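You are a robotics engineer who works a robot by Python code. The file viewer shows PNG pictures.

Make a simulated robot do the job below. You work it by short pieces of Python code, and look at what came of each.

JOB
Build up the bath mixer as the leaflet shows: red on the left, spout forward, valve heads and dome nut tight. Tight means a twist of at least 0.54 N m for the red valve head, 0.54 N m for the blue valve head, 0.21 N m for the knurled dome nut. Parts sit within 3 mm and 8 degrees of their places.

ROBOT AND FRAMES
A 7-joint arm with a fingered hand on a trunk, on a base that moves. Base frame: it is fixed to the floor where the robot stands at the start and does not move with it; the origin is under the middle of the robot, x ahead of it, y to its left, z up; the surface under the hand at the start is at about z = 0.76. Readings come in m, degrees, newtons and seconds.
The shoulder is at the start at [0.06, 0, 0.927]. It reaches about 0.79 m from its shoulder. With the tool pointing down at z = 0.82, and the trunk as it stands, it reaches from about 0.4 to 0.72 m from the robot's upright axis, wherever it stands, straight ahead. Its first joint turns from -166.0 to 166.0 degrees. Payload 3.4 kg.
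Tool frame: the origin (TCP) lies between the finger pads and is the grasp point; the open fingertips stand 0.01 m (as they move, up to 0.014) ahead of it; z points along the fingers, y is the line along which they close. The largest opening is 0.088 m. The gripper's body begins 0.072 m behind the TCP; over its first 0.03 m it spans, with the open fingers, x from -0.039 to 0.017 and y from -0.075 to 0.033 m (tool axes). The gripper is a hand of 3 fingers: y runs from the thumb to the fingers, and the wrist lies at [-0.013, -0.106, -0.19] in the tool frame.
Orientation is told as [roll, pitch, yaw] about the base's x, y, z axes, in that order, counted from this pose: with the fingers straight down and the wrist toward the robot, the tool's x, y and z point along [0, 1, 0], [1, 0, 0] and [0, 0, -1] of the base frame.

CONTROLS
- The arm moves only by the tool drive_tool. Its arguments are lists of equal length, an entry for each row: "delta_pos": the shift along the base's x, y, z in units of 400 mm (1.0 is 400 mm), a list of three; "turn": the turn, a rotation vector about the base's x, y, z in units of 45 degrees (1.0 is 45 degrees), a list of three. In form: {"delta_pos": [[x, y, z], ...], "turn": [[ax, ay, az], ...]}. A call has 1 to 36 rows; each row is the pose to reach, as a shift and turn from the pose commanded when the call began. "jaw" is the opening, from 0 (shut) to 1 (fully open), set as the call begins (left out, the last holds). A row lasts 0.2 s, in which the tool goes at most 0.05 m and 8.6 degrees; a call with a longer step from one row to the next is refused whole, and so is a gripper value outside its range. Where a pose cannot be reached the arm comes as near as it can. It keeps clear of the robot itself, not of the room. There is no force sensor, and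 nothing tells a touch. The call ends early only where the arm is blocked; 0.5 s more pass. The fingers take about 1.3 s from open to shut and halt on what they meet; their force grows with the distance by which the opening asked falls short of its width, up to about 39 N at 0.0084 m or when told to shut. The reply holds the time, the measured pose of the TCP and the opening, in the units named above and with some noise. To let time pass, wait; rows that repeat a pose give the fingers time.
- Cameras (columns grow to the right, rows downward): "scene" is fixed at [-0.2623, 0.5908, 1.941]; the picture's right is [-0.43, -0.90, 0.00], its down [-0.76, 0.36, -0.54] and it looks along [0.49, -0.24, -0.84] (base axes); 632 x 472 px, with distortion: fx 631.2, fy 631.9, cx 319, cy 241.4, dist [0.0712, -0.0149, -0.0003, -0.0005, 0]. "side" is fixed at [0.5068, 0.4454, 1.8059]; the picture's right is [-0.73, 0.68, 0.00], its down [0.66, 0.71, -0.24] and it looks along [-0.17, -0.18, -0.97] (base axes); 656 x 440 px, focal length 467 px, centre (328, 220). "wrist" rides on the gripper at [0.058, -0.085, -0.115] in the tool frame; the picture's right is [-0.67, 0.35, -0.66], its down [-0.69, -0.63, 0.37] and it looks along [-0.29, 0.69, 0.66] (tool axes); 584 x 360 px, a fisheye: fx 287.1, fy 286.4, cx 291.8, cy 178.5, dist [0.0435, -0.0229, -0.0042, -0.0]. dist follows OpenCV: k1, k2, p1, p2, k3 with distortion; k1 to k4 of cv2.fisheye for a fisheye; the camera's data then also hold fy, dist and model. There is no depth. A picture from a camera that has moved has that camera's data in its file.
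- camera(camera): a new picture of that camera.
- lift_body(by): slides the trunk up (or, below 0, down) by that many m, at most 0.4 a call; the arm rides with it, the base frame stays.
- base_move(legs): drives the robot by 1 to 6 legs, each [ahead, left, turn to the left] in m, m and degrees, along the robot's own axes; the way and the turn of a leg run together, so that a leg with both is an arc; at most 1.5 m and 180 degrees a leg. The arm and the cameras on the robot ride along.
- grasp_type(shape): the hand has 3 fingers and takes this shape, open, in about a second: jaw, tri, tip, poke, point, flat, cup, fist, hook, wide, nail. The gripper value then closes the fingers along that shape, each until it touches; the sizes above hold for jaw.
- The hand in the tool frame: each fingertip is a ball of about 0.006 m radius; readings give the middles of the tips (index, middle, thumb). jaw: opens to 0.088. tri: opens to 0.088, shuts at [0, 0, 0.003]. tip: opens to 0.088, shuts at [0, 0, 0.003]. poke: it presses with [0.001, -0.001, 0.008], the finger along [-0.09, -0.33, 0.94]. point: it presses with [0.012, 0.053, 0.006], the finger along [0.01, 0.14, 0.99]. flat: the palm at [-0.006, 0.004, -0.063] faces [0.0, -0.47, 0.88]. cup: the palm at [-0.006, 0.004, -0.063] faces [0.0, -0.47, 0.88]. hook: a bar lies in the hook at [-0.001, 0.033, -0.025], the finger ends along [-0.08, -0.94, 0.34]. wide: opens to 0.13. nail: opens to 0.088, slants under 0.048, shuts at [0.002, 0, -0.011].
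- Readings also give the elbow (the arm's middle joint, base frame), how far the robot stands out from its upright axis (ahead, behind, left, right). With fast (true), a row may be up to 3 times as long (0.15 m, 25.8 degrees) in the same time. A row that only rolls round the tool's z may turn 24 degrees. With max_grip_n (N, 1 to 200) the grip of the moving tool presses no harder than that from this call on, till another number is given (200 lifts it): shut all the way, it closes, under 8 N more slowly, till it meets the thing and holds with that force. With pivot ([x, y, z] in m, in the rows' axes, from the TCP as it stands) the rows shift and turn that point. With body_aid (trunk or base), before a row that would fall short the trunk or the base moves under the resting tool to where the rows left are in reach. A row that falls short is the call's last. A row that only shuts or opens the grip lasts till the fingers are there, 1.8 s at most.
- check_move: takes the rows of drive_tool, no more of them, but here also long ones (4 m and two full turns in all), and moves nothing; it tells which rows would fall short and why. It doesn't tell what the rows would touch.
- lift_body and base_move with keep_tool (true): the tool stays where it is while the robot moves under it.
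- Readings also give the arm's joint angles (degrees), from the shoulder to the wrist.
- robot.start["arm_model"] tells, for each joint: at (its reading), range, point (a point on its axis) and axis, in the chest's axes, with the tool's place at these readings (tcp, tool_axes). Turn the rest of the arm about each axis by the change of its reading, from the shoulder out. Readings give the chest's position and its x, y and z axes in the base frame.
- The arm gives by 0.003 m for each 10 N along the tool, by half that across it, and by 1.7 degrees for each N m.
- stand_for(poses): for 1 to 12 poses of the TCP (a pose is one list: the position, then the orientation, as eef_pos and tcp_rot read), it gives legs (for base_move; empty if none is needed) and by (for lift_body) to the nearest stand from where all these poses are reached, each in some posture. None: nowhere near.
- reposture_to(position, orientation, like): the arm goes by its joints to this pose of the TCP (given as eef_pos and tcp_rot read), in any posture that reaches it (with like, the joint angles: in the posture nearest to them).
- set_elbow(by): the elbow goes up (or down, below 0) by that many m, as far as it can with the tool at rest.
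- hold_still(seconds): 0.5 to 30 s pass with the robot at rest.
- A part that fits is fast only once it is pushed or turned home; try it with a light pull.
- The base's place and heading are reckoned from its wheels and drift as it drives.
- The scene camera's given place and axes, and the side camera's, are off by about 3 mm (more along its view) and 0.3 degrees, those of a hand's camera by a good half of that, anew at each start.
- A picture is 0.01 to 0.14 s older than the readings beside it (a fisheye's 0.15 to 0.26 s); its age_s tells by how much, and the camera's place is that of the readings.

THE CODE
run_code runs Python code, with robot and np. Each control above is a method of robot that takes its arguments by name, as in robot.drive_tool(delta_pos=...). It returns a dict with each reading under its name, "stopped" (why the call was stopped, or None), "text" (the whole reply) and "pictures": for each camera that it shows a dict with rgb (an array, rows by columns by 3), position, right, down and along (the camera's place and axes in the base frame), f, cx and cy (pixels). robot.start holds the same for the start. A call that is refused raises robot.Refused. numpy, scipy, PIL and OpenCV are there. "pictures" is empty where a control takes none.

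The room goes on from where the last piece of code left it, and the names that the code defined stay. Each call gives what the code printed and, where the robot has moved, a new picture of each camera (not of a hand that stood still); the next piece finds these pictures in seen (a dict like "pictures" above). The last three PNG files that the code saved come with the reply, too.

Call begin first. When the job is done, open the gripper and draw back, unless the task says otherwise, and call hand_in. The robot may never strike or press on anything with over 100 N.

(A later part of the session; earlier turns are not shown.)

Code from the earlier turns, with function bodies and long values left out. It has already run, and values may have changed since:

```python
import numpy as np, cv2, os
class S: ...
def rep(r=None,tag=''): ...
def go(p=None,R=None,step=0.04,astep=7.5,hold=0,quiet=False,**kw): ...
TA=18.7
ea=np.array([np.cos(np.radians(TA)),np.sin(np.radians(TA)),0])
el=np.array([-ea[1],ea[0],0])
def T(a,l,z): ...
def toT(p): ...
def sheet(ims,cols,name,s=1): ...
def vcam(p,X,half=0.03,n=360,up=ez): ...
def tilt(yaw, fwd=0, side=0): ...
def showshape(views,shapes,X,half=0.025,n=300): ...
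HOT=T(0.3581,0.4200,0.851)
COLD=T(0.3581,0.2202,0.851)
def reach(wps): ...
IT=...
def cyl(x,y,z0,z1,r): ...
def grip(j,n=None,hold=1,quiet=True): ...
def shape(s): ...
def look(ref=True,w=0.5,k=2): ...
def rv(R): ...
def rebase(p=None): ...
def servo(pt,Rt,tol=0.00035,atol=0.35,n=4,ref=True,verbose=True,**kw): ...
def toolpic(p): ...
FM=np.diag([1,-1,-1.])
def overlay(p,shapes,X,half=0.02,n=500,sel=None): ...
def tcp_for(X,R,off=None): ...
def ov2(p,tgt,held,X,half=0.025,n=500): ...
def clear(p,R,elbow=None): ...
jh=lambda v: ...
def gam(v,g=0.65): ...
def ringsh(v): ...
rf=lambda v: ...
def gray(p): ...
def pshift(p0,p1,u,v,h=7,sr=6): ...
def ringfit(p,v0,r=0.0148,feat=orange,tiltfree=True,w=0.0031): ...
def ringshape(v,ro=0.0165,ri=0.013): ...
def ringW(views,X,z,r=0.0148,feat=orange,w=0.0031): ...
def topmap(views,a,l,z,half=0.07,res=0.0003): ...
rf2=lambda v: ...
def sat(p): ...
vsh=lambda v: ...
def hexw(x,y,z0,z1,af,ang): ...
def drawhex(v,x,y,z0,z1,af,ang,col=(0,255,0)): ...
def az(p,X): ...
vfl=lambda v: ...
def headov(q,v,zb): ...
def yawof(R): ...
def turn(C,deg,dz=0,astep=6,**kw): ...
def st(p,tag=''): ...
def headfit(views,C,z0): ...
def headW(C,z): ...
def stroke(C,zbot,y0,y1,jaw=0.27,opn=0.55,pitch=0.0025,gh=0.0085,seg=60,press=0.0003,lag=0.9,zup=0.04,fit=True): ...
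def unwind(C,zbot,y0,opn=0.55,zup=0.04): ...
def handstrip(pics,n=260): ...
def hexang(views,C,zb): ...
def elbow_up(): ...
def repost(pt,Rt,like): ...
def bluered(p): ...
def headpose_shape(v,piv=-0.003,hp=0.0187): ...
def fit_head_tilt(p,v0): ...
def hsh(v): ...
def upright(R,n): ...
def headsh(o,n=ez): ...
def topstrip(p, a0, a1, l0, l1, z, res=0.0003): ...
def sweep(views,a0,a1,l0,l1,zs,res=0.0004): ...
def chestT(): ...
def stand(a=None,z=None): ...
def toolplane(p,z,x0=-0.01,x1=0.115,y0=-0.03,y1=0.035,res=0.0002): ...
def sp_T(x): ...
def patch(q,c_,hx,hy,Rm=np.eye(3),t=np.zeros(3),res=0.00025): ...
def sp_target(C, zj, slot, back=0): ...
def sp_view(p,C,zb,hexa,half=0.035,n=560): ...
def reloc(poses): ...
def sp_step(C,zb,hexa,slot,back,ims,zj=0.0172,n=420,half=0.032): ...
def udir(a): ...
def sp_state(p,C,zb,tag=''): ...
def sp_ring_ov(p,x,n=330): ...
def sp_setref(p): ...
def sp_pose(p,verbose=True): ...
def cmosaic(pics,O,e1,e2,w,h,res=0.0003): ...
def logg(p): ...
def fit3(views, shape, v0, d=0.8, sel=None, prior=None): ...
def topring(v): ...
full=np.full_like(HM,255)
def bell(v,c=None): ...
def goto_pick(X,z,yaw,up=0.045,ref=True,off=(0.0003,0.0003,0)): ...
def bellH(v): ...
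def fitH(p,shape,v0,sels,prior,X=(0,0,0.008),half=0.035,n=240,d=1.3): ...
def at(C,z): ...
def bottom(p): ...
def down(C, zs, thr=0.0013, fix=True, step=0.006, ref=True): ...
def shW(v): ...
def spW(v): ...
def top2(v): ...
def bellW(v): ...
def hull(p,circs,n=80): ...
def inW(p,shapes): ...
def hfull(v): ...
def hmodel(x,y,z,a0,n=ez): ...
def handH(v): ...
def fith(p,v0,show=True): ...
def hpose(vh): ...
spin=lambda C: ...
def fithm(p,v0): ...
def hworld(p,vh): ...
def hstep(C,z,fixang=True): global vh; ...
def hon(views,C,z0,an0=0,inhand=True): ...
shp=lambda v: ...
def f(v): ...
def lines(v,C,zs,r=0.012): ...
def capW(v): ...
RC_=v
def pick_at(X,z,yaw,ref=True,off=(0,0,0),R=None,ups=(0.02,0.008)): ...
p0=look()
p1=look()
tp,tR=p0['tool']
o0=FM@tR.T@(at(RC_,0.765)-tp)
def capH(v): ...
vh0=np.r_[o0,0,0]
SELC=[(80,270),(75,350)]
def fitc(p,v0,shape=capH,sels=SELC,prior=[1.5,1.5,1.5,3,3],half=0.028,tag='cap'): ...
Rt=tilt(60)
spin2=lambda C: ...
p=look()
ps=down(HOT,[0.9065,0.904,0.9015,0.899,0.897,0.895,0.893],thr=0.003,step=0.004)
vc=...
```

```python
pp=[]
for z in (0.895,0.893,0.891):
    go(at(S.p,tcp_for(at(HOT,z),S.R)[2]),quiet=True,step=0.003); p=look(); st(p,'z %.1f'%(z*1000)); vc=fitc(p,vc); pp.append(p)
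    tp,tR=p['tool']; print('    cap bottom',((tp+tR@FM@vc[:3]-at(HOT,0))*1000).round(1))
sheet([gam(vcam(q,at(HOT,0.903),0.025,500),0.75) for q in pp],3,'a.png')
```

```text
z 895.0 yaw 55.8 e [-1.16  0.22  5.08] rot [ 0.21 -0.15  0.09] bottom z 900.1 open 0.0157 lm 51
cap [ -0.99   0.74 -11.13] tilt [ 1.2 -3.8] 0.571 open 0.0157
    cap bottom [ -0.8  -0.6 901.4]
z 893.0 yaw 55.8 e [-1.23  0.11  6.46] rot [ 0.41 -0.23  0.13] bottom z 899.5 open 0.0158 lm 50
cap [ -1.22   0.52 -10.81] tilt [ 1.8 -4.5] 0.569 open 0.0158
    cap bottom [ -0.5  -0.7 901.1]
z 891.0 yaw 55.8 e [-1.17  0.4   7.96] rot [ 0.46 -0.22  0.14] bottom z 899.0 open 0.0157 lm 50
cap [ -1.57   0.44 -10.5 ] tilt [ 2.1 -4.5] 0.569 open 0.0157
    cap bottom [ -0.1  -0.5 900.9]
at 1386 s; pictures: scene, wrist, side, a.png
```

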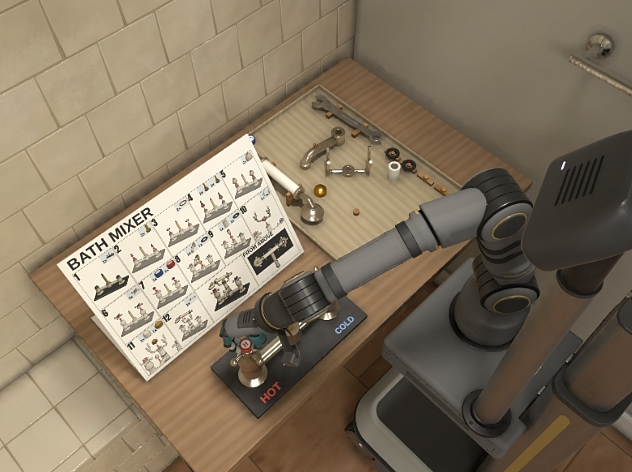

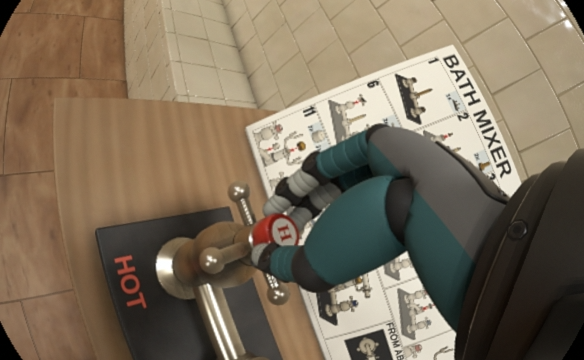

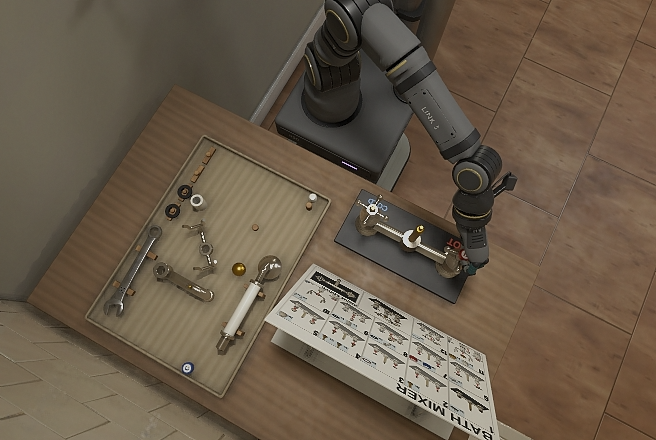

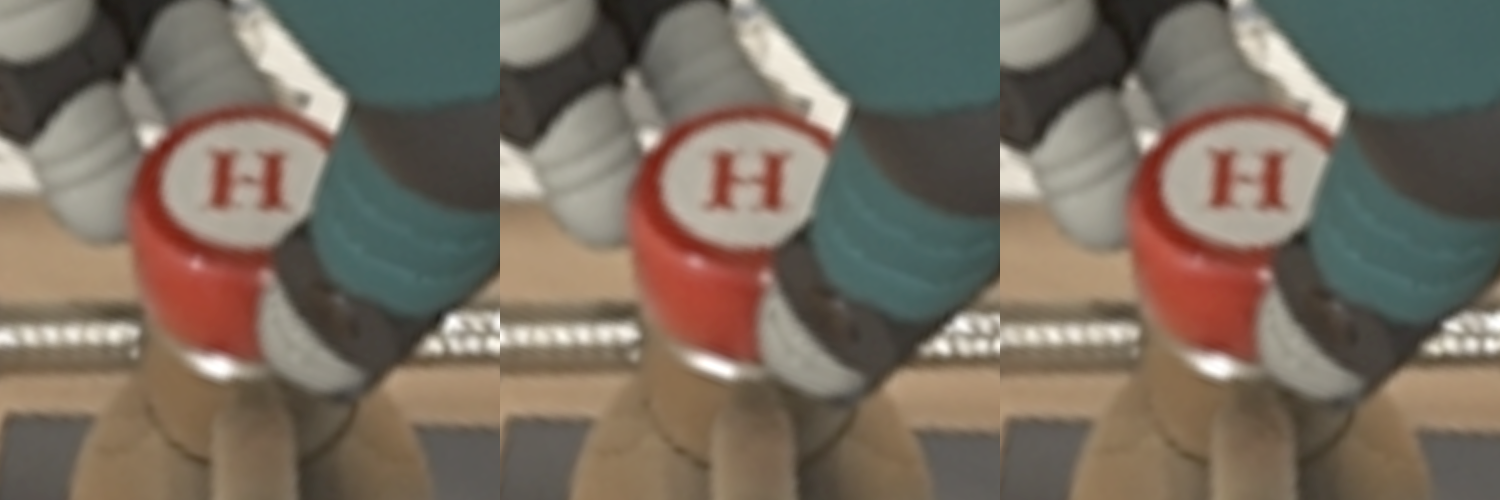

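```python
pp=[]
for z in (0.900,0.9025,0.9045):
    go(at(S.p,tcp_for(at(HOT,z),S.R)[2]),quiet=True,step=0.003); p=look(); st(p,'z %.1f'%(z*1000)); vc=fitc(p,vc); pp.append(p)
    tp,tR=p['tool']; print('    cap bottom',((tp+tR@FM@vc[:3]-at(HOT,0))*1000).round(1))
sheet([gam(vcam(q,at(HOT,0.903),0.025,500),0.75) for q in pp],3,'a.png')
```

```text
z 900.0 yaw 55.8 e [-1.04 -0.13  1.13] rot [ 0.08 -0.02  0.07] bottom z 901.1 open 0.0154 lm 51
cap [ -1.     1.05 -11.48] tilt [ 3.3 -5.5] 0.562 open 0.0154
    cap bottom [ -0.9  -1.3 902. ]
z 902.5 yaw 55.8 e [-1.17 -0.07 -0.37] rot [-0.02  0.01  0.01] bottom z 902.1 open 0.0153 lm 52
cap [ -0.99   1.53 -11.91] tilt [ 3.7 -6.1] 0.563 open 0.0153
    cap bottom [ -1.3  -1.6 902.6]
z 904.5 yaw 55.8 e [-1.16 -0.08 -1.91] rot [-0.03  0.01 -0.  ] bottom z 902.6 open 0.0149 lm 51
cap [ -0.67   1.64 -12.31] tilt [ 2.5 -5.4] 0.559 open 0.0149
    cap bottom [ -1.6  -1.5 902.7]
at 1389 s; pictures: scene, wrist, side, a.png
```

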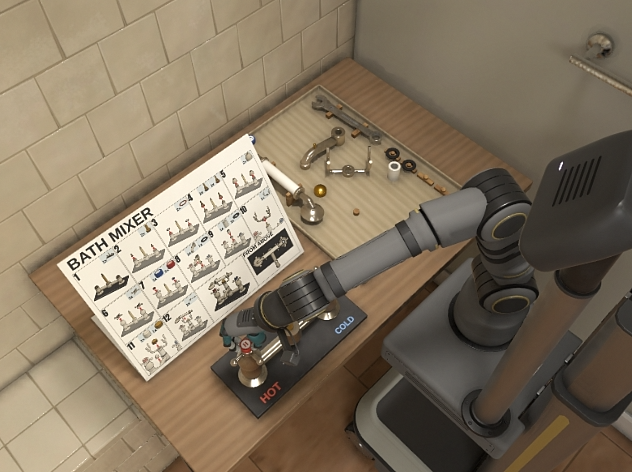

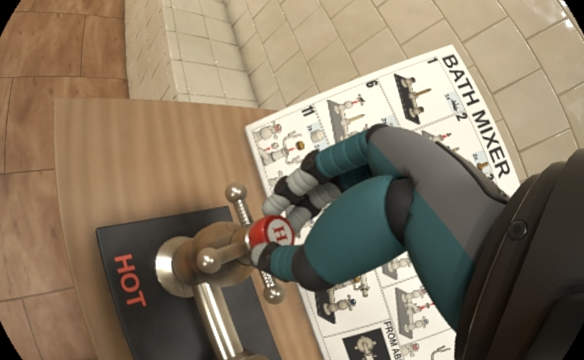

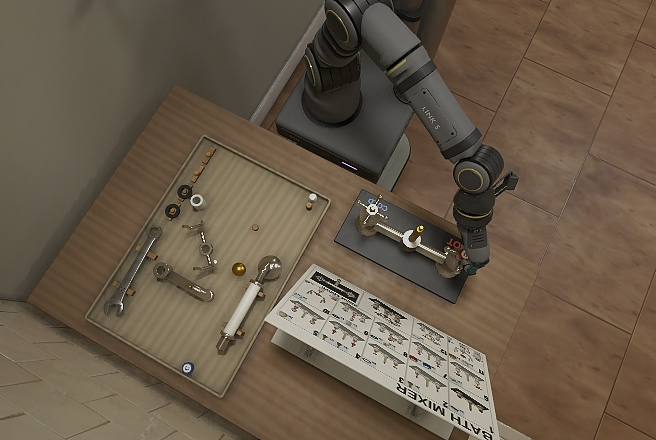

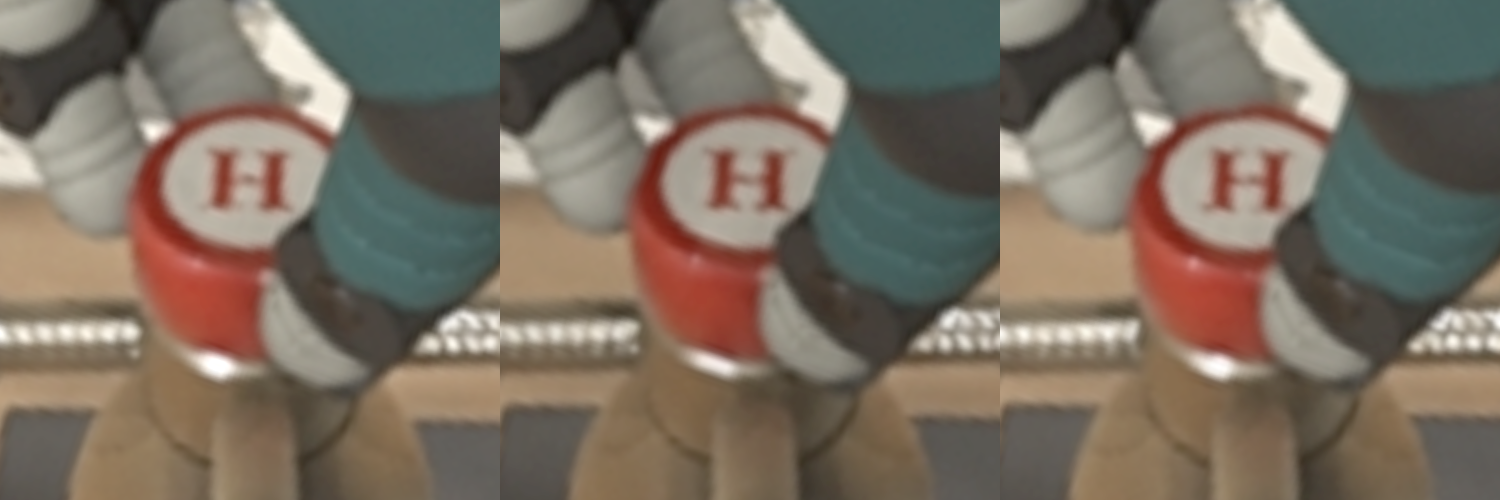

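```python
go(at(S.p,tcp_for(at(HOT,0.9015),S.R)[2]),quiet=True); grip(0.40,hold=2)
go(S.p+[0,0,0.045],step=0.01,quiet=True); vs=[look()]
go(R=tilt(110),quiet=True); vs.append(look())
go(R=tilt(15),quiet=True); vs.append(look())
for q in vs: q['mask']=full
def capT(v): return [[((v[0],v[1],v[2]),0.00855)]]
vt,s=fit3(vs,capT,[HOT[0],HOT[1],0.913]); print('cap top',(vt-at(HOT,0))*1000,s)
def hfree(views,C,an0=0):
    sh=lambda v:hmodel(v[0],v[1],v[2],v[3]/0.032)[:4]
    res=[fit3([vcam(p,at(C,0.89),0.05,300) for p in views],sh,[C[0],C[1],0.882,np.radians(TA+an0+da)*0.032],d=1.2) for da in (-4,0,4)]
    v,s=max(res,key=lambda r:r[1]); print('handle',((v[:3]-at(C,0))*1000).round(1),'arms %.1f score %.2f'%(np.degrees(v[3]/0.032)-TA,s)); return v,sh(v)
v,sh=hfree(vs,HOT)
sheet([gam(q,0.75) for q in showshape(vs,sh+capT(vt),at(HOT,0.895),0.048,520)],3,'a.png')
```

```text
cap top [ -0.0167   0.1208 912.861 ] 0.9787938
handle [ -0.6  -0.  882.2] arms 3.5 score 0.41
at 1399 s; pictures: scene, wrist, side, a.png
```

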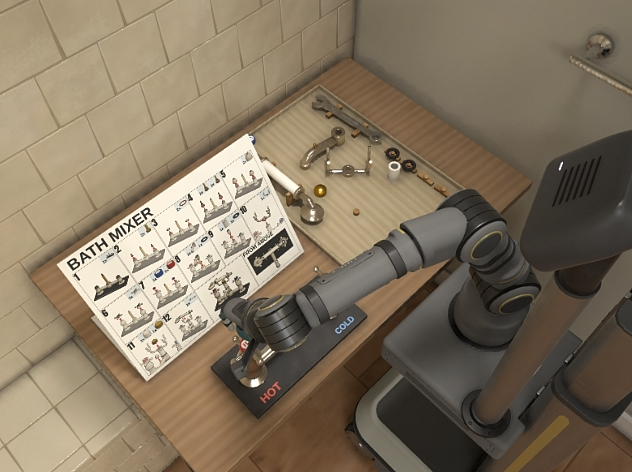

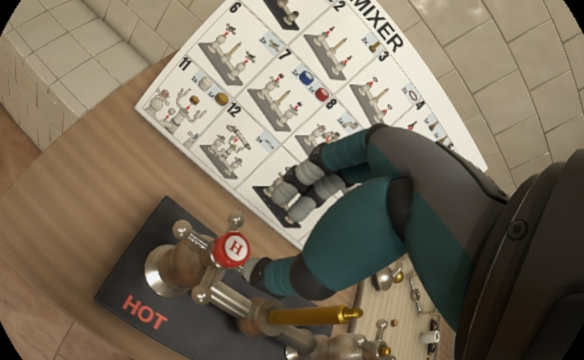

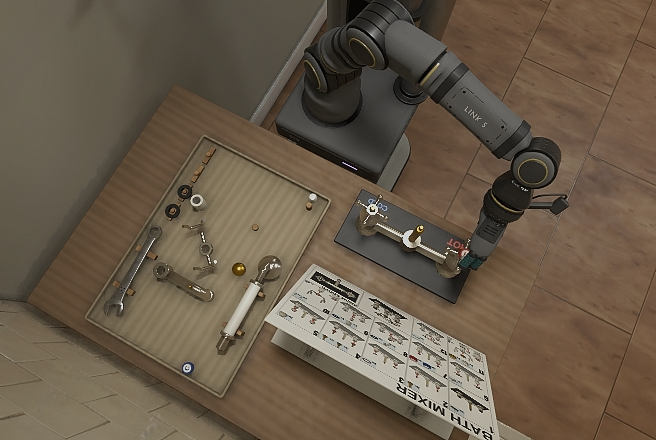

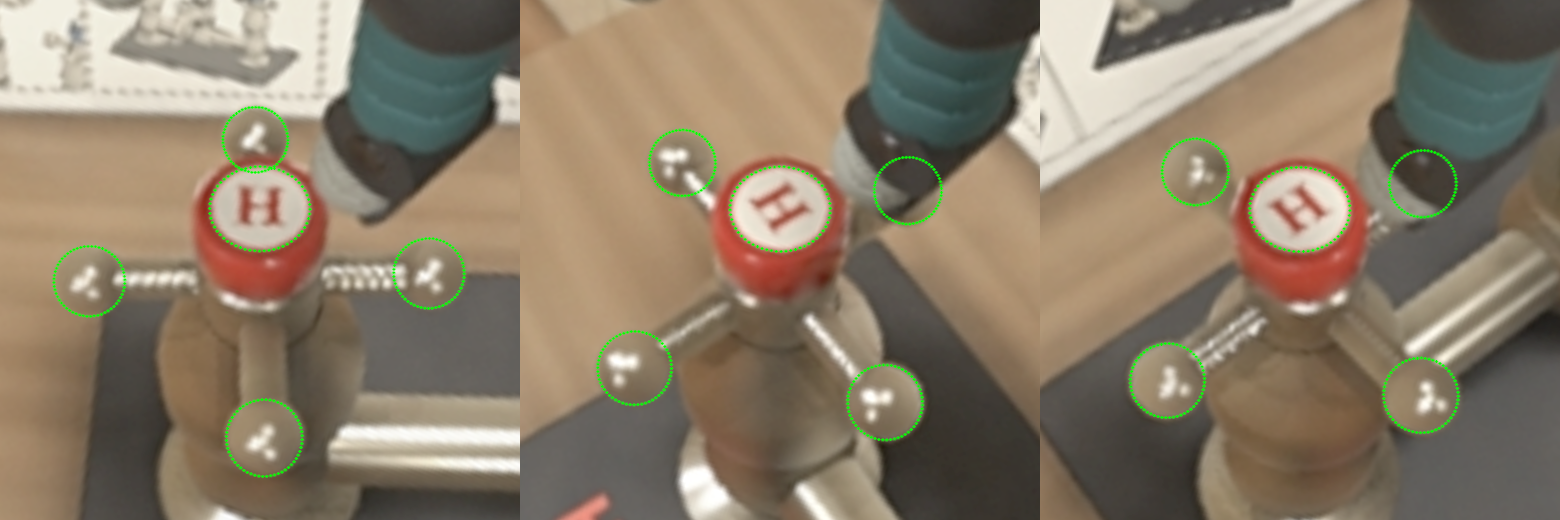

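```python
go(S.p+[0,0,0.04],tilt(45),quiet=True)
for w in [(T(0.40,0.20,1.01),tilt(50)),(T(0.54,-0.01,0.98),tilt(25)),(T(0.74,0.0,0.90),tilt(18,10))]:
    print(clear(*w)); go(*w,quiet=True)
shape('poke'); print(S.last['fingertips'],S.last['opening'])
Rp=tilt(18,15); w=(T(0.8165,0.027,0.825),Rp); print(reach([w,(T(0.8165,0.027,0.78),Rp)]),clear(*w))
go(*w,quiet=True,step=0.02); p=look(False); p['mask']=full; rep()
def capW2(v): return [cyl(v[0],v[1],0.7645,0.7764,0.0115),[((v[0],v[1],0.7771),0.00855)]]
v,s=fit3([p],capW2,IT['blue'][:2]); print(toT(at(v,0)),s); BC=v
sheet([gam(overlay(p,capW2(v),at(v,0.79),0.05,600),0.75)],1,'a.png')
```

```text
{'cam': np.float64(0.324), 'wrist': np.float64(0.318), 'body': np.float64(0.235), 'fore': np.float64(0.328), 'tips': np.float64(0.156)}
{'cam': np.float64(0.206), 'wrist': np.float64(0.26), 'body': np.float64(0.187), 'fore': np.float64(0.27), 'tips': np.float64(0.147)}
{'cam': np.float64(0.063), 'wrist': np.float64(0.116), 'body': np.float64(0.115), 'fore': np.float64(0.126), 'tips': np.float64(0.141)}
[[0.0016, 0.0016, 0.0023], [-0.0079, -0.0033, -0.0352], [0.0123, 0.0017, -0.0324]] 0.0001
(True, 'every row is in reach\nfingertips at the last pose, as now bent (base frame): [[0.763, 0.293, 0.778], [0.754, 0.279, 0.814], [0.753, 0.3, 0.812]]') {'cam': np.float64(0.045), 'wrist': np.float64(0.076), 'body': np.float64(0.106), 'fore': np.float64(0.086), 'tips': np.float64(0.13)}
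 t 1411.8 pos [0.763, 0.29, 0.8249] rot [-0.1, -14.9, 18.5] open 0.0001 err mm [ 0.7 -0.6 -0.3] deg [-0.1  0.1  0.2] q [-14.4, 60.9, -29.4, 48.3, 40.3, 24.8, -17.4] 
[0.8161 0.0261 0.    ] 0.7901008
at 1412 s; pictures: scene, wrist, side, a.png
```

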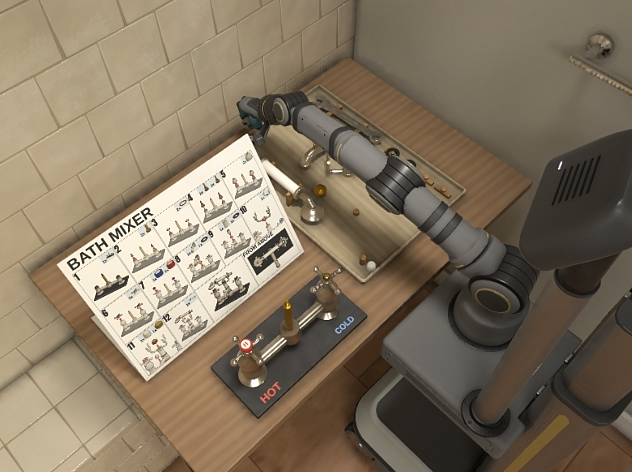

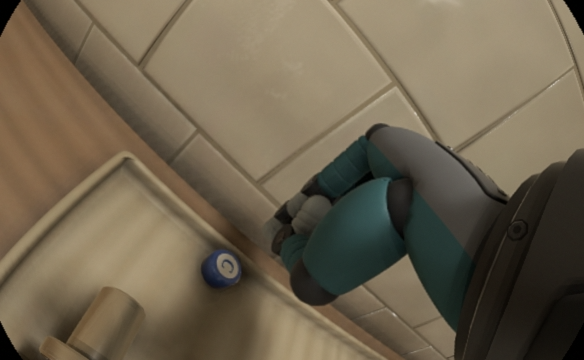

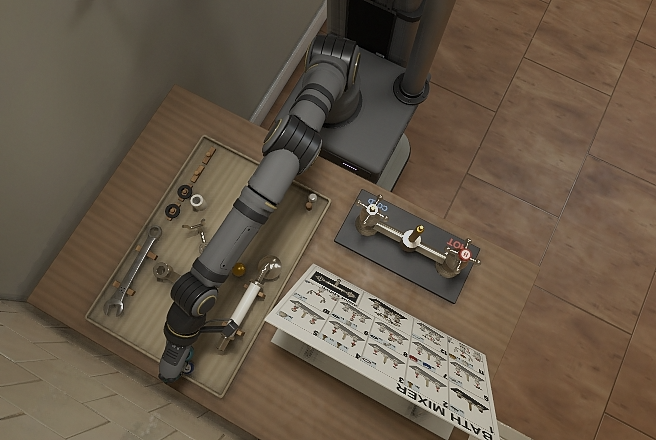

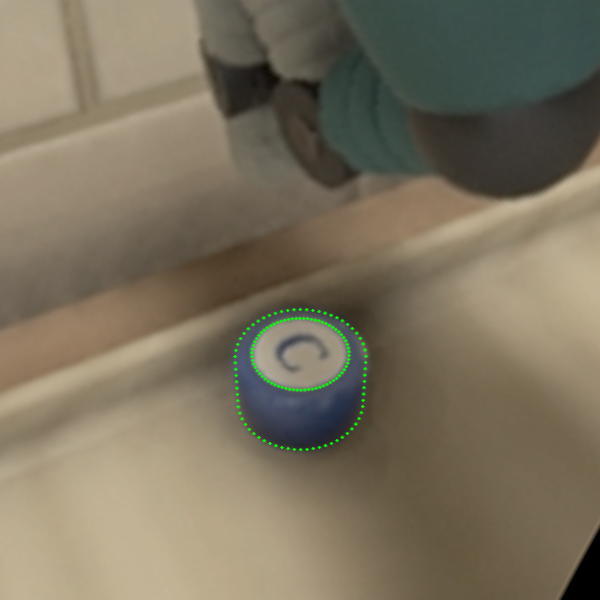

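```python
tipo=np.array([0.0016,0.0016,0.0023])
def pk(X,z): return at(X,z+0.006)-Rp@tipo
c0=at(BC,0)+0.0025*ea
p=servo(pk(c0,0.783),Rp,n=2,ref=False,step=0.012); rebase(p)
for z in (0.778,0.7762):
    go(pk(c0,z),quiet=True,step=0.004); p=look(False); print(z,((p['tool'][0]-S.p)*1000).round(2))
pa=p
go(S.p-0.008*ea-0.002*el,quiet=True,step=0.003); pb=look(False); print(((pb['tool'][0]-S.p)*1000).round(2))
sheet([gam(overlay(q,capW2(BC),at(BC,0.775),0.035,600),0.75) for q in (pa,pb)],2,'a.png')
```

```text
servo [ 0.69 -0.67 -0.51] [ 0.18 -0.13 -0.25] None
 servo [-0.29  0.16  1.08] [-0.3   0.09  0.19] None
0.778 [-0.14 -0.32  1.38]
0.7762 [-0.14 -0.1   2.82]
[ 0.23 -0.48  2.22]
at 1418 s; pictures: scene, wrist, side, a.png
```

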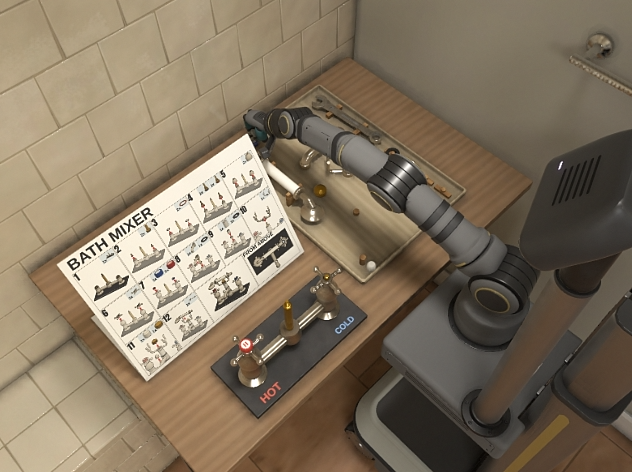

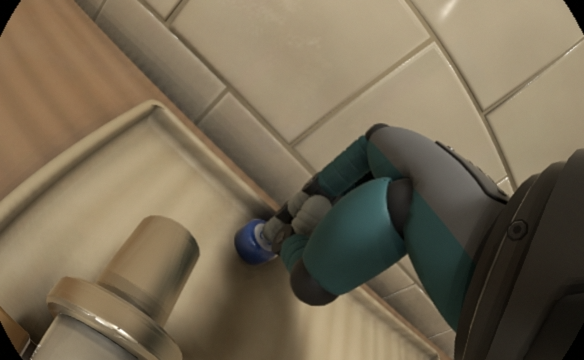

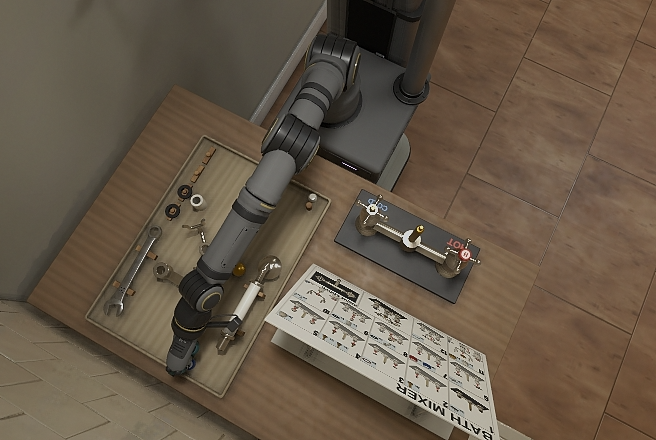

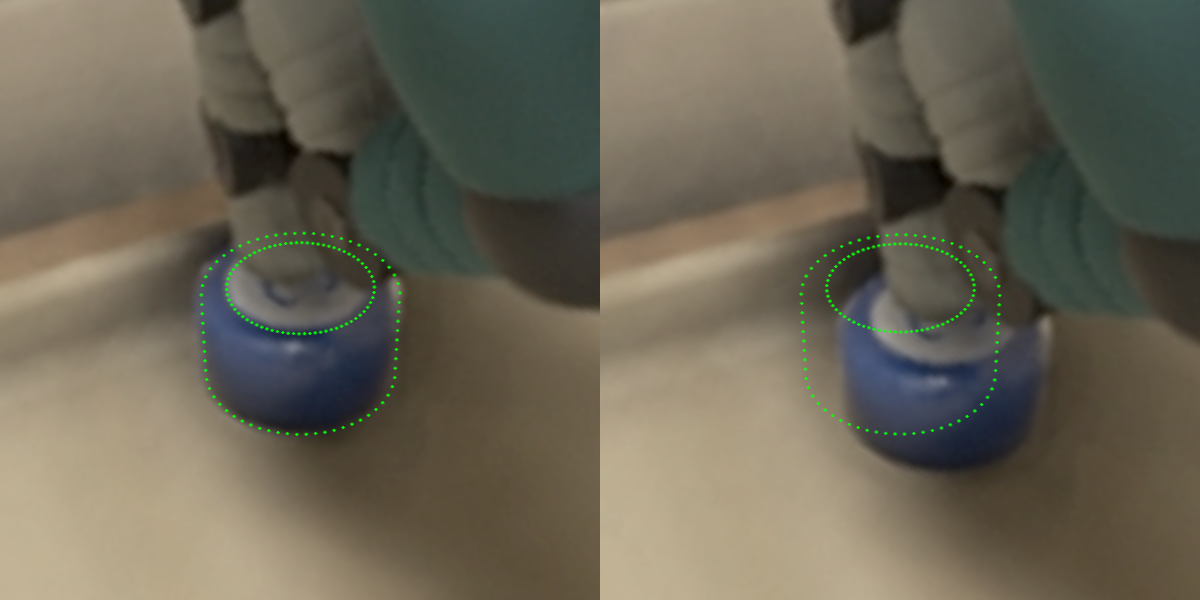

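```python
go(S.p-0.014*ea-0.009*el+[0,0,0.0003],quiet=True,step=0.003); p=look(False); print(((p['tool'][0]-S.p)*1000).round(2))
go(S.p-0.014*ea-0.012*el,quiet=True,step=0.003); p=look(False); print(((p['tool'][0]-S.p)*1000).round(2))
go(S.p+[0,0,0.05],quiet=True,step=0.008)
X=at(BC,0)-0.035*ea-0.023*el
go(at(X,0.835),tilt(5),quiet=True); shape('tri'); grip(0.36); rep()
p=look(False); p['mask']=full
v,s=fit3([p],capW2,X[:2]); print(toT(at(v,0)),s); BC=v
sheet([gam(overlay(p,capW2(v),at(v,0.775),0.04,500),0.75)]+topmap([p],*toT(at(v,0))[:2],0.7771,0.025,0.0001),2,'a.png')
```

```text
[-0.02  0.8   1.17]
[0.09 1.15 0.92]
 t 1428.8 pos [0.7377, 0.2562, 0.8354] rot [-0.2, 0.2, 5.1] open 0.0312 err mm [ 1.1 -0.3  0.2] deg [-0.2  0.2 -0.1] q [-14.1, 65.4, -41.0, 34.5, 32.0, 50.8, 7.6] 
[0.7823 0.0049 0.    ] 0.7636695
at 1429 s; pictures: scene, wrist, side, a.png
```

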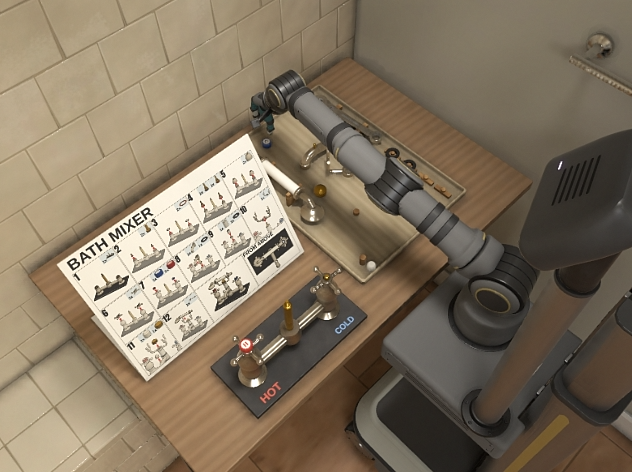

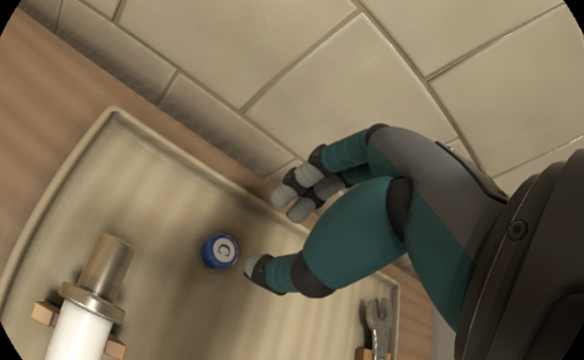

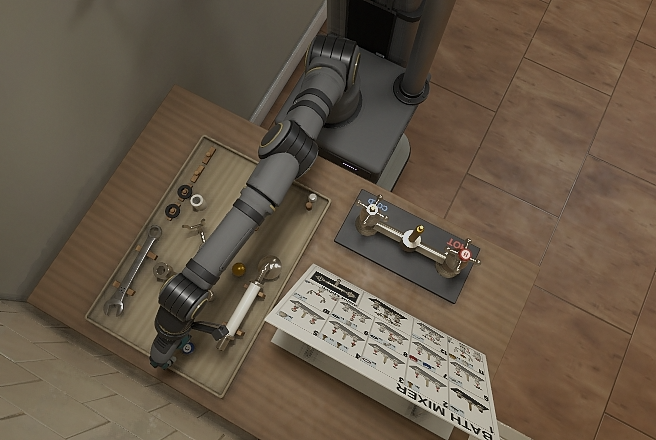

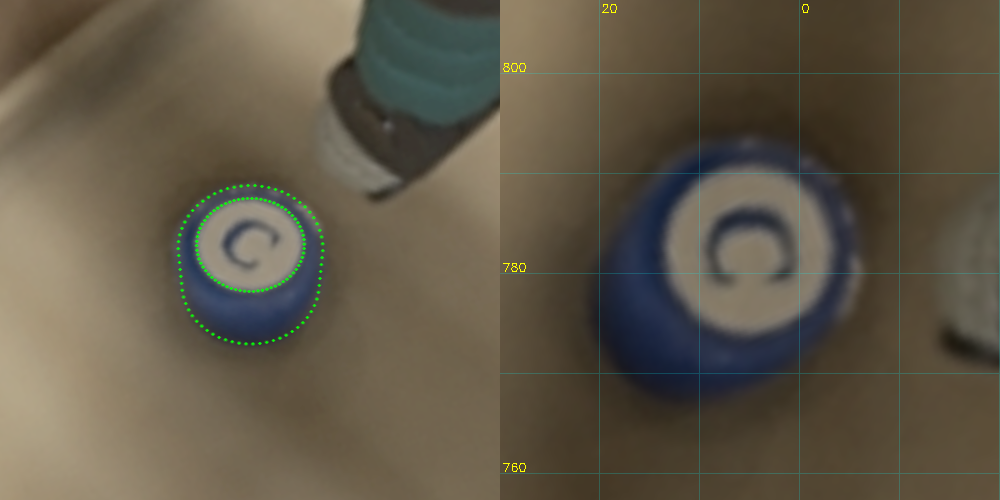

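```python
print(reach([(at(BC,0.775),tilt(5))])[0])
p=pick_at(BC,0.7752,5,ref=False,off=(0.0002,0.0003,0))
grip(0.13,18,hold=2); p0=look(False); print(S.last['opening'],S.last['fingertips'],((p0['tool'][0]-S.p)*1000).round(2))
go(S.p+[0,0,0.02],step=0.006,quiet=True); go(S.p+[0,0,0.04]-0.02*ea,step=0.02,quiet=True); p1=look(False); print(S.last['opening'])
tp,tR=p0['tool']; o0=FM@tR.T@(at(BC,0.765)-tp); print(o0*1000)
vc=fitc(p1,np.r_[0,0,o0[2],0,0])
sheet([gam(q,0.7) for q in showshape([toolpic(p) for p in (p0,p1)],capH(vc),np.array([0,0,0.0]),0.028,500)],2,'a.png')
```

```text
True
 servo [ 1.07 -0.86  0.31] [ 0.15 -0.17  0.01] None
 servo [-0.48 -0.02 -0.38] [-0.14 -0.01  0.09] None
  above [ 1.35 -1.88  7.69]
at pick [-0.78  0.49  0.41]
0.0193 [[0.0068, 0.0155, 0.003], [-0.0087, 0.0157, 0.0026], [-0.0001, -0.0135, 0.0024]] [-0.79  0.58 -0.07]
0.0187
[ -0.4301  -1.0712 -10.1289]
cap [ 0.25 -1.   -9.18] tilt [-1.6 -2.8] 0.508 open 0.0187
at 1439 s; pictures: scene, wrist, side, a.png
```

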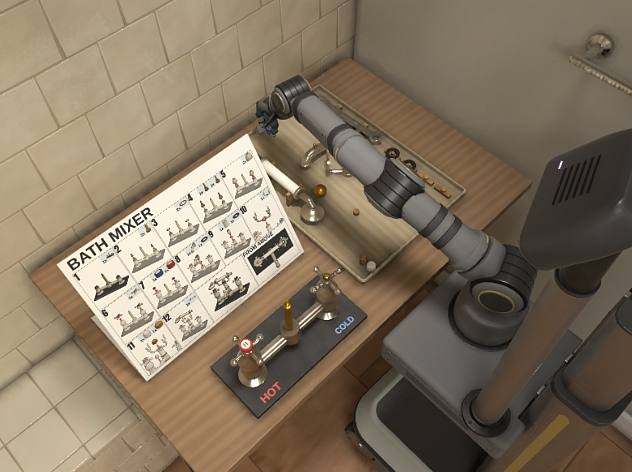

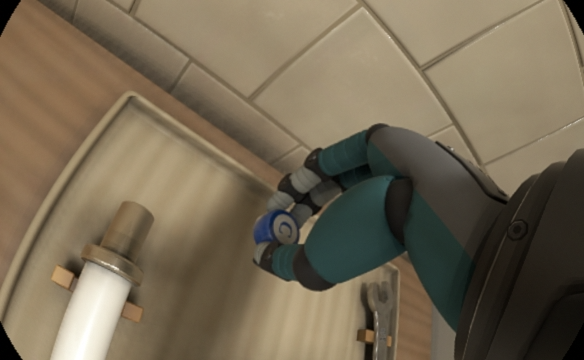

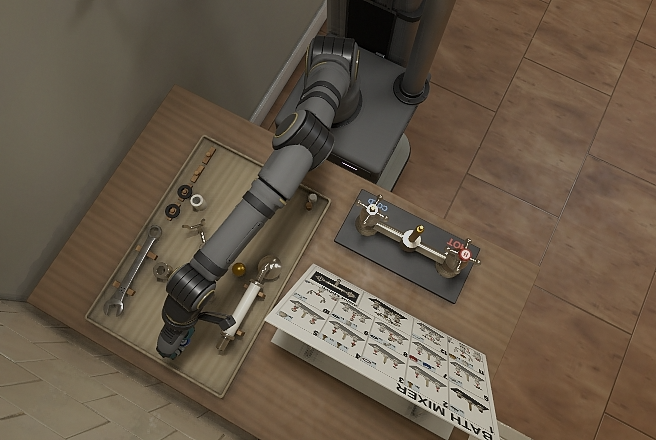

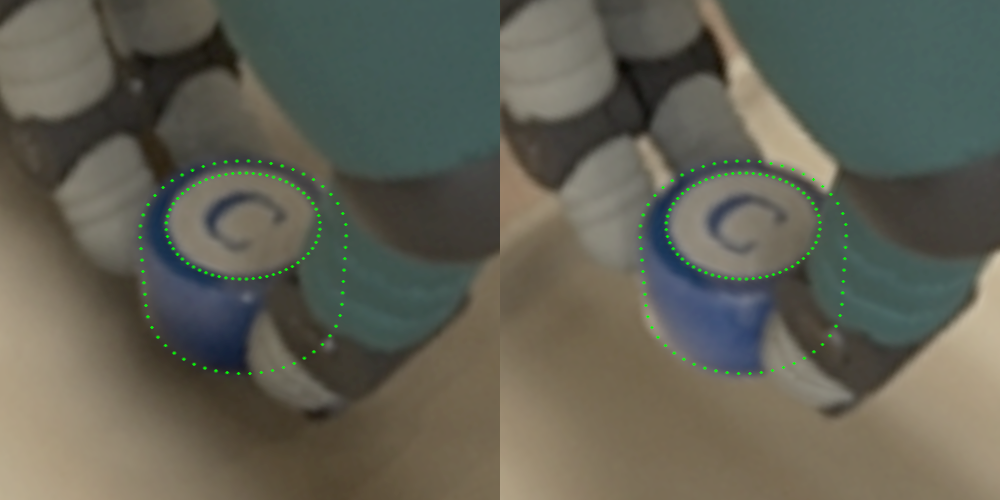

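```python
for w in [(T(0.70,-0.02,0.90),tilt(10)),(T(0.52,-0.02,0.97),tilt(40)),(T(0.42,0.12,0.98),tilt(80)),(T(0.3581,0.2202,0.96),tilt(90))]:
    go(*w,quiet=True,step=0.03)
rep(); p=look(); vc=fitc(p,vc); S.off=vc[:3].copy(); Rt=tilt(90)
p=servo(tcp_for(at(COLD,0.911),Rt),Rt,step=0.015,n=3); vc=fitc(p,vc)
tp,tR=p['tool']; X=tp+tR@FM@vc[:3]; print((X-at(COLD,0))*1000)
sheet([gam(ov2(p,spin2(COLD),capH(vc),at(COLD,0.908),0.035,600),0.75)]+topmap([p],*toT(X)[:2],X[2]+0.0121,0.03,0.0001),2,'a.png')
```

```text
t 1446.5 pos [0.2659, 0.3254, 0.9584] rot [0.0, 0.2, 90.4] open 0.019 err mm [-0.1  0.7 -1.8] deg [-0.2 -0.   0.2] q [-51.0, -23.0, -17.8, 124.1, 20.1, 49.9, -48.0] 
cap [-0.26 -1.64 -8.76] tilt [-1.7 -1.8] 0.557 open 0.019
 servo [ 0.74 -1.02 -0.13] [ 0.05  0.02 -0.14] 68
 servo [ 0.08  0.32 -0.74] [ 0.05  0.01 -0.12] 69
 servo [ 0.22 -0.62  0.06] [ 0.04  0.02 -0.12] 68
cap [ 0.24 -1.11 -9.11] tilt [ 1.8 -1.8] 0.529 open 0.0183
[ -0.7292   0.0838 910.5803]
at 1451 s; pictures: scene, wrist, side, a.png
```

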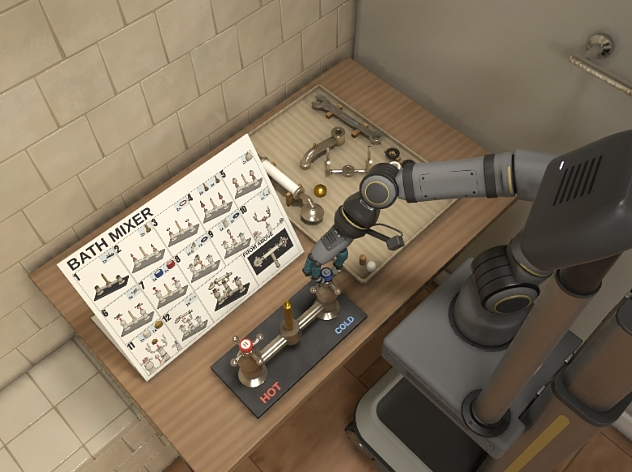

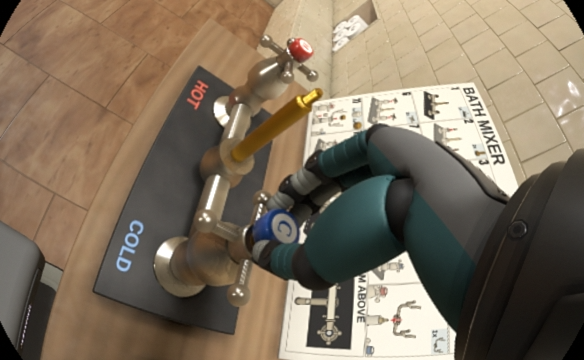

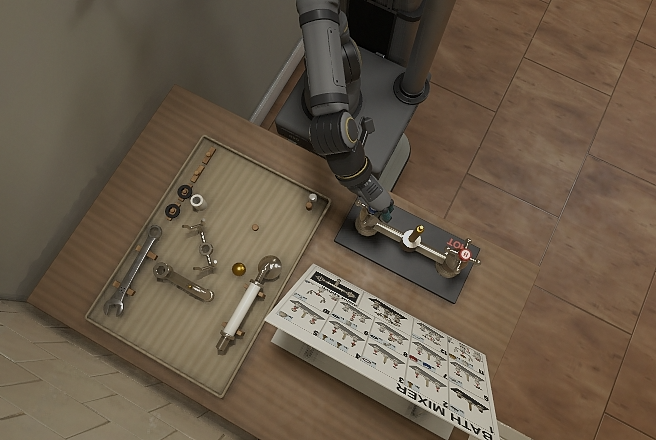

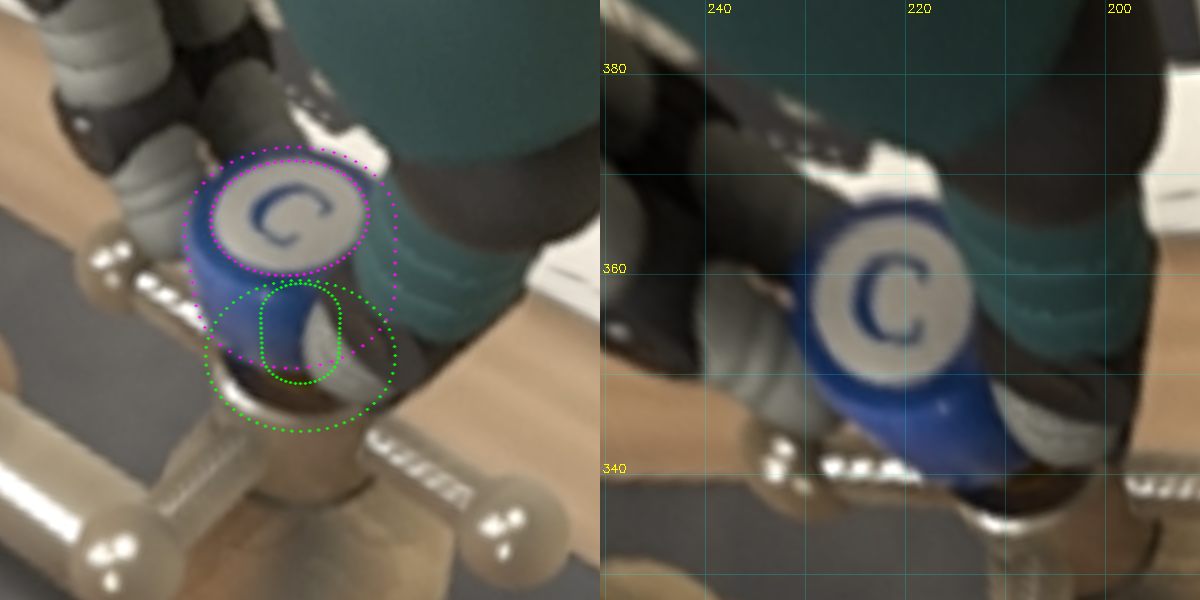

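```python
S.off=np.array([0.0002,-0.0012,-0.0091]); rebase(p); go(tcp_for(at(COLD,0.909),tilt(93)),tilt(93),quiet=True); p=look(); rebase(p)
ps=down(COLD,[0.9065,0.904,0.9015,0.899,0.897],thr=0.003,step=0.004)
def capnow(p,C):
    global vc
    vc=fitc(p,vc); tp,tR=p['tool']; n=np.array([vc[3],vc[4],0.02]); n/=np.linalg.norm(n); print('    cap top',((tp+tR@FM@(vc[:3]+0.0121*n)-at(C,0))*1000).round(1))
capnow(ps[-1],COLD)
sheet([gam(ov2(q,spin2(COLD),[],at(COLD,0.905),0.03,380),0.75) for q in ps],4,'a.png')
```

```text
z 906.5 e [-0.3  -0.35  0.35] rot [-0.02  0.01 -0.  ] bottom [ -0.3  -0.4 906.9] open 0.0183 lm 59
z 904.0 e [ 0.65 -0.22  1.89] rot [ 0.02  0.01 -0.01] bottom [  0.6  -0.2 905.9] open 0.0183 lm 58
z 901.5 e [ 0.73 -0.11  3.19] rot [ 0.08 -0.01 -0.04] bottom [  0.7  -0.1 904.7] open 0.0186 lm 59
contact
cap [ 0.46 -1.42 -8.4 ] tilt [-3.   0.8] 0.48 open 0.0186
    cap top [  1.   -0.1 917.5]
at 1455 s; pictures: scene, wrist, side, a.png
```

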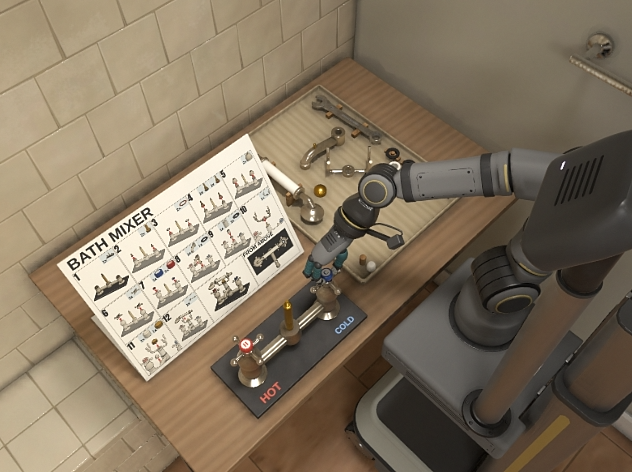

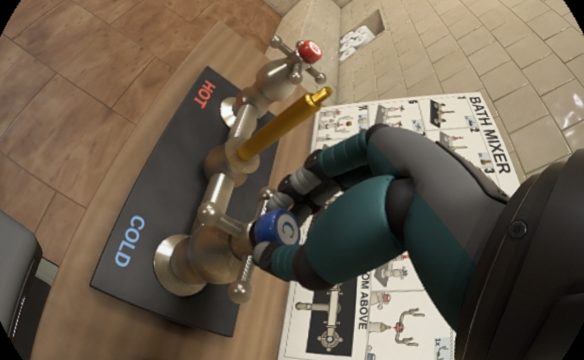

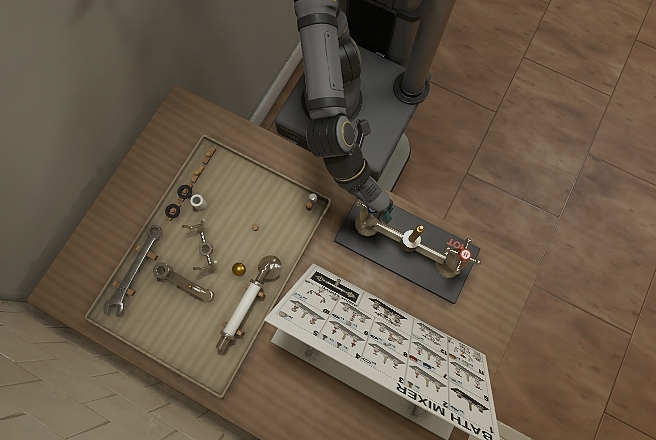

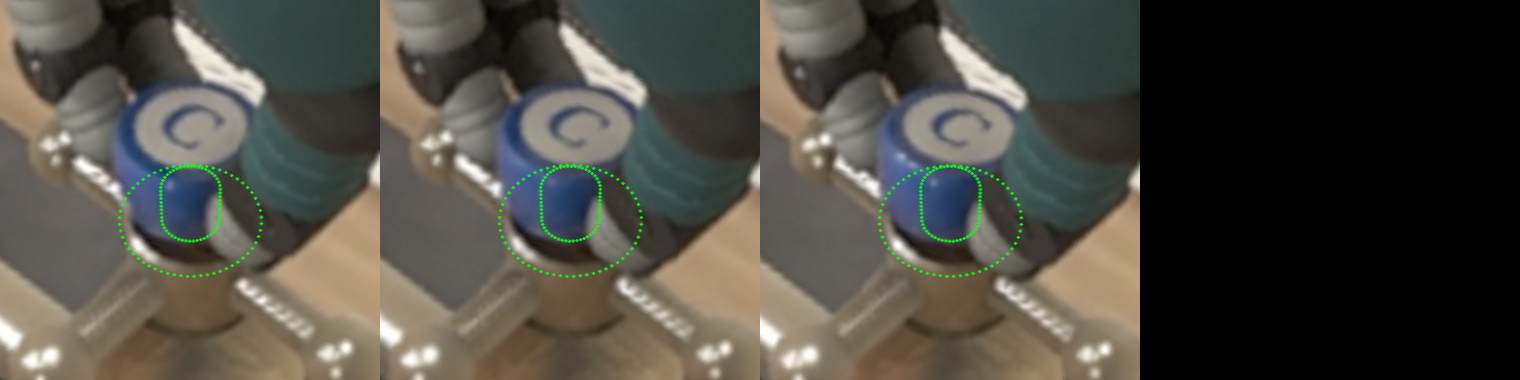

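```python
go(S.p+[0,0,0.006],quiet=True); p=look(); capnow(p,COLD); rebase(p); S.off=np.array([vc[0],vc[1],vc[2]])
for i in range(3):
    go(tcp_for(at(COLD,0.9072),S.R)-[0.0002,0,0],quiet=True); p=look(); vc=fitc(p,vc); S.off=vc[:3].copy(); e=bottom(p)-at(COLD,0); print((e*1000).round(2)); rebase(p)
    if np.linalg.norm(e[:2])<0.0005: break
pa=p; ps=[p]
for dz in (0.002,0.002,0.002):
    go(S.p-[0,0,dz],quiet=True); p=look(); ps.append(p); st(p); capnow(p,COLD)
    if (p['tool'][0]-S.p)[2]>0.003: break
sheet([gam(ov2(q,spin2(COLD),[],at(COLD,0.905),0.03,380),0.75) for q in ps],4,'a.png')
```

```text
cap [ 0.92 -0.59 -8.59] tilt [-3.4 -1. ] 0.544 open 0.0185
    cap top [ -0.3  -0.5 919.5]
cap [ 1.25 -0.69 -8.2 ] tilt [-3.6 -2.7] 0.549 open 0.0188
[ -0.03  -0.19 908.2 ]
 yaw 92.9 e [-0.08  0.26  1.13] rot [ 0.04 -0.01 -0.03] bottom z 907.3 open 0.02 lm 59
cap [ 1.2  -0.38 -7.62] tilt [-5.3 -4. ] 0.543 open 0.02
    cap top [  1.    0.6 919.9]
 yaw 92.9 e [-0.18 -0.08  2.21] rot [ 0.1  -0.01 -0.08] bottom z 906.4 open 0.0202 lm 59
cap [ 1.4  -0.43 -6.85] tilt [-9.  -4.1] 0.544 open 0.0202
    cap top [  1.4   0.3 919.7]
 yaw 92.9 e [-0.02 -0.12  3.39] rot [ 0.16 -0.01 -0.09] bottom z 905.6 open 0.0206 lm 58
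cap [ 1.28 -0.44 -6.37] tilt [-9.5 -5. ] 0.547 open 0.0206
    cap top [  1.8   0.5 919.3]
at 1461 s; pictures: scene, wrist, side, a.png
```

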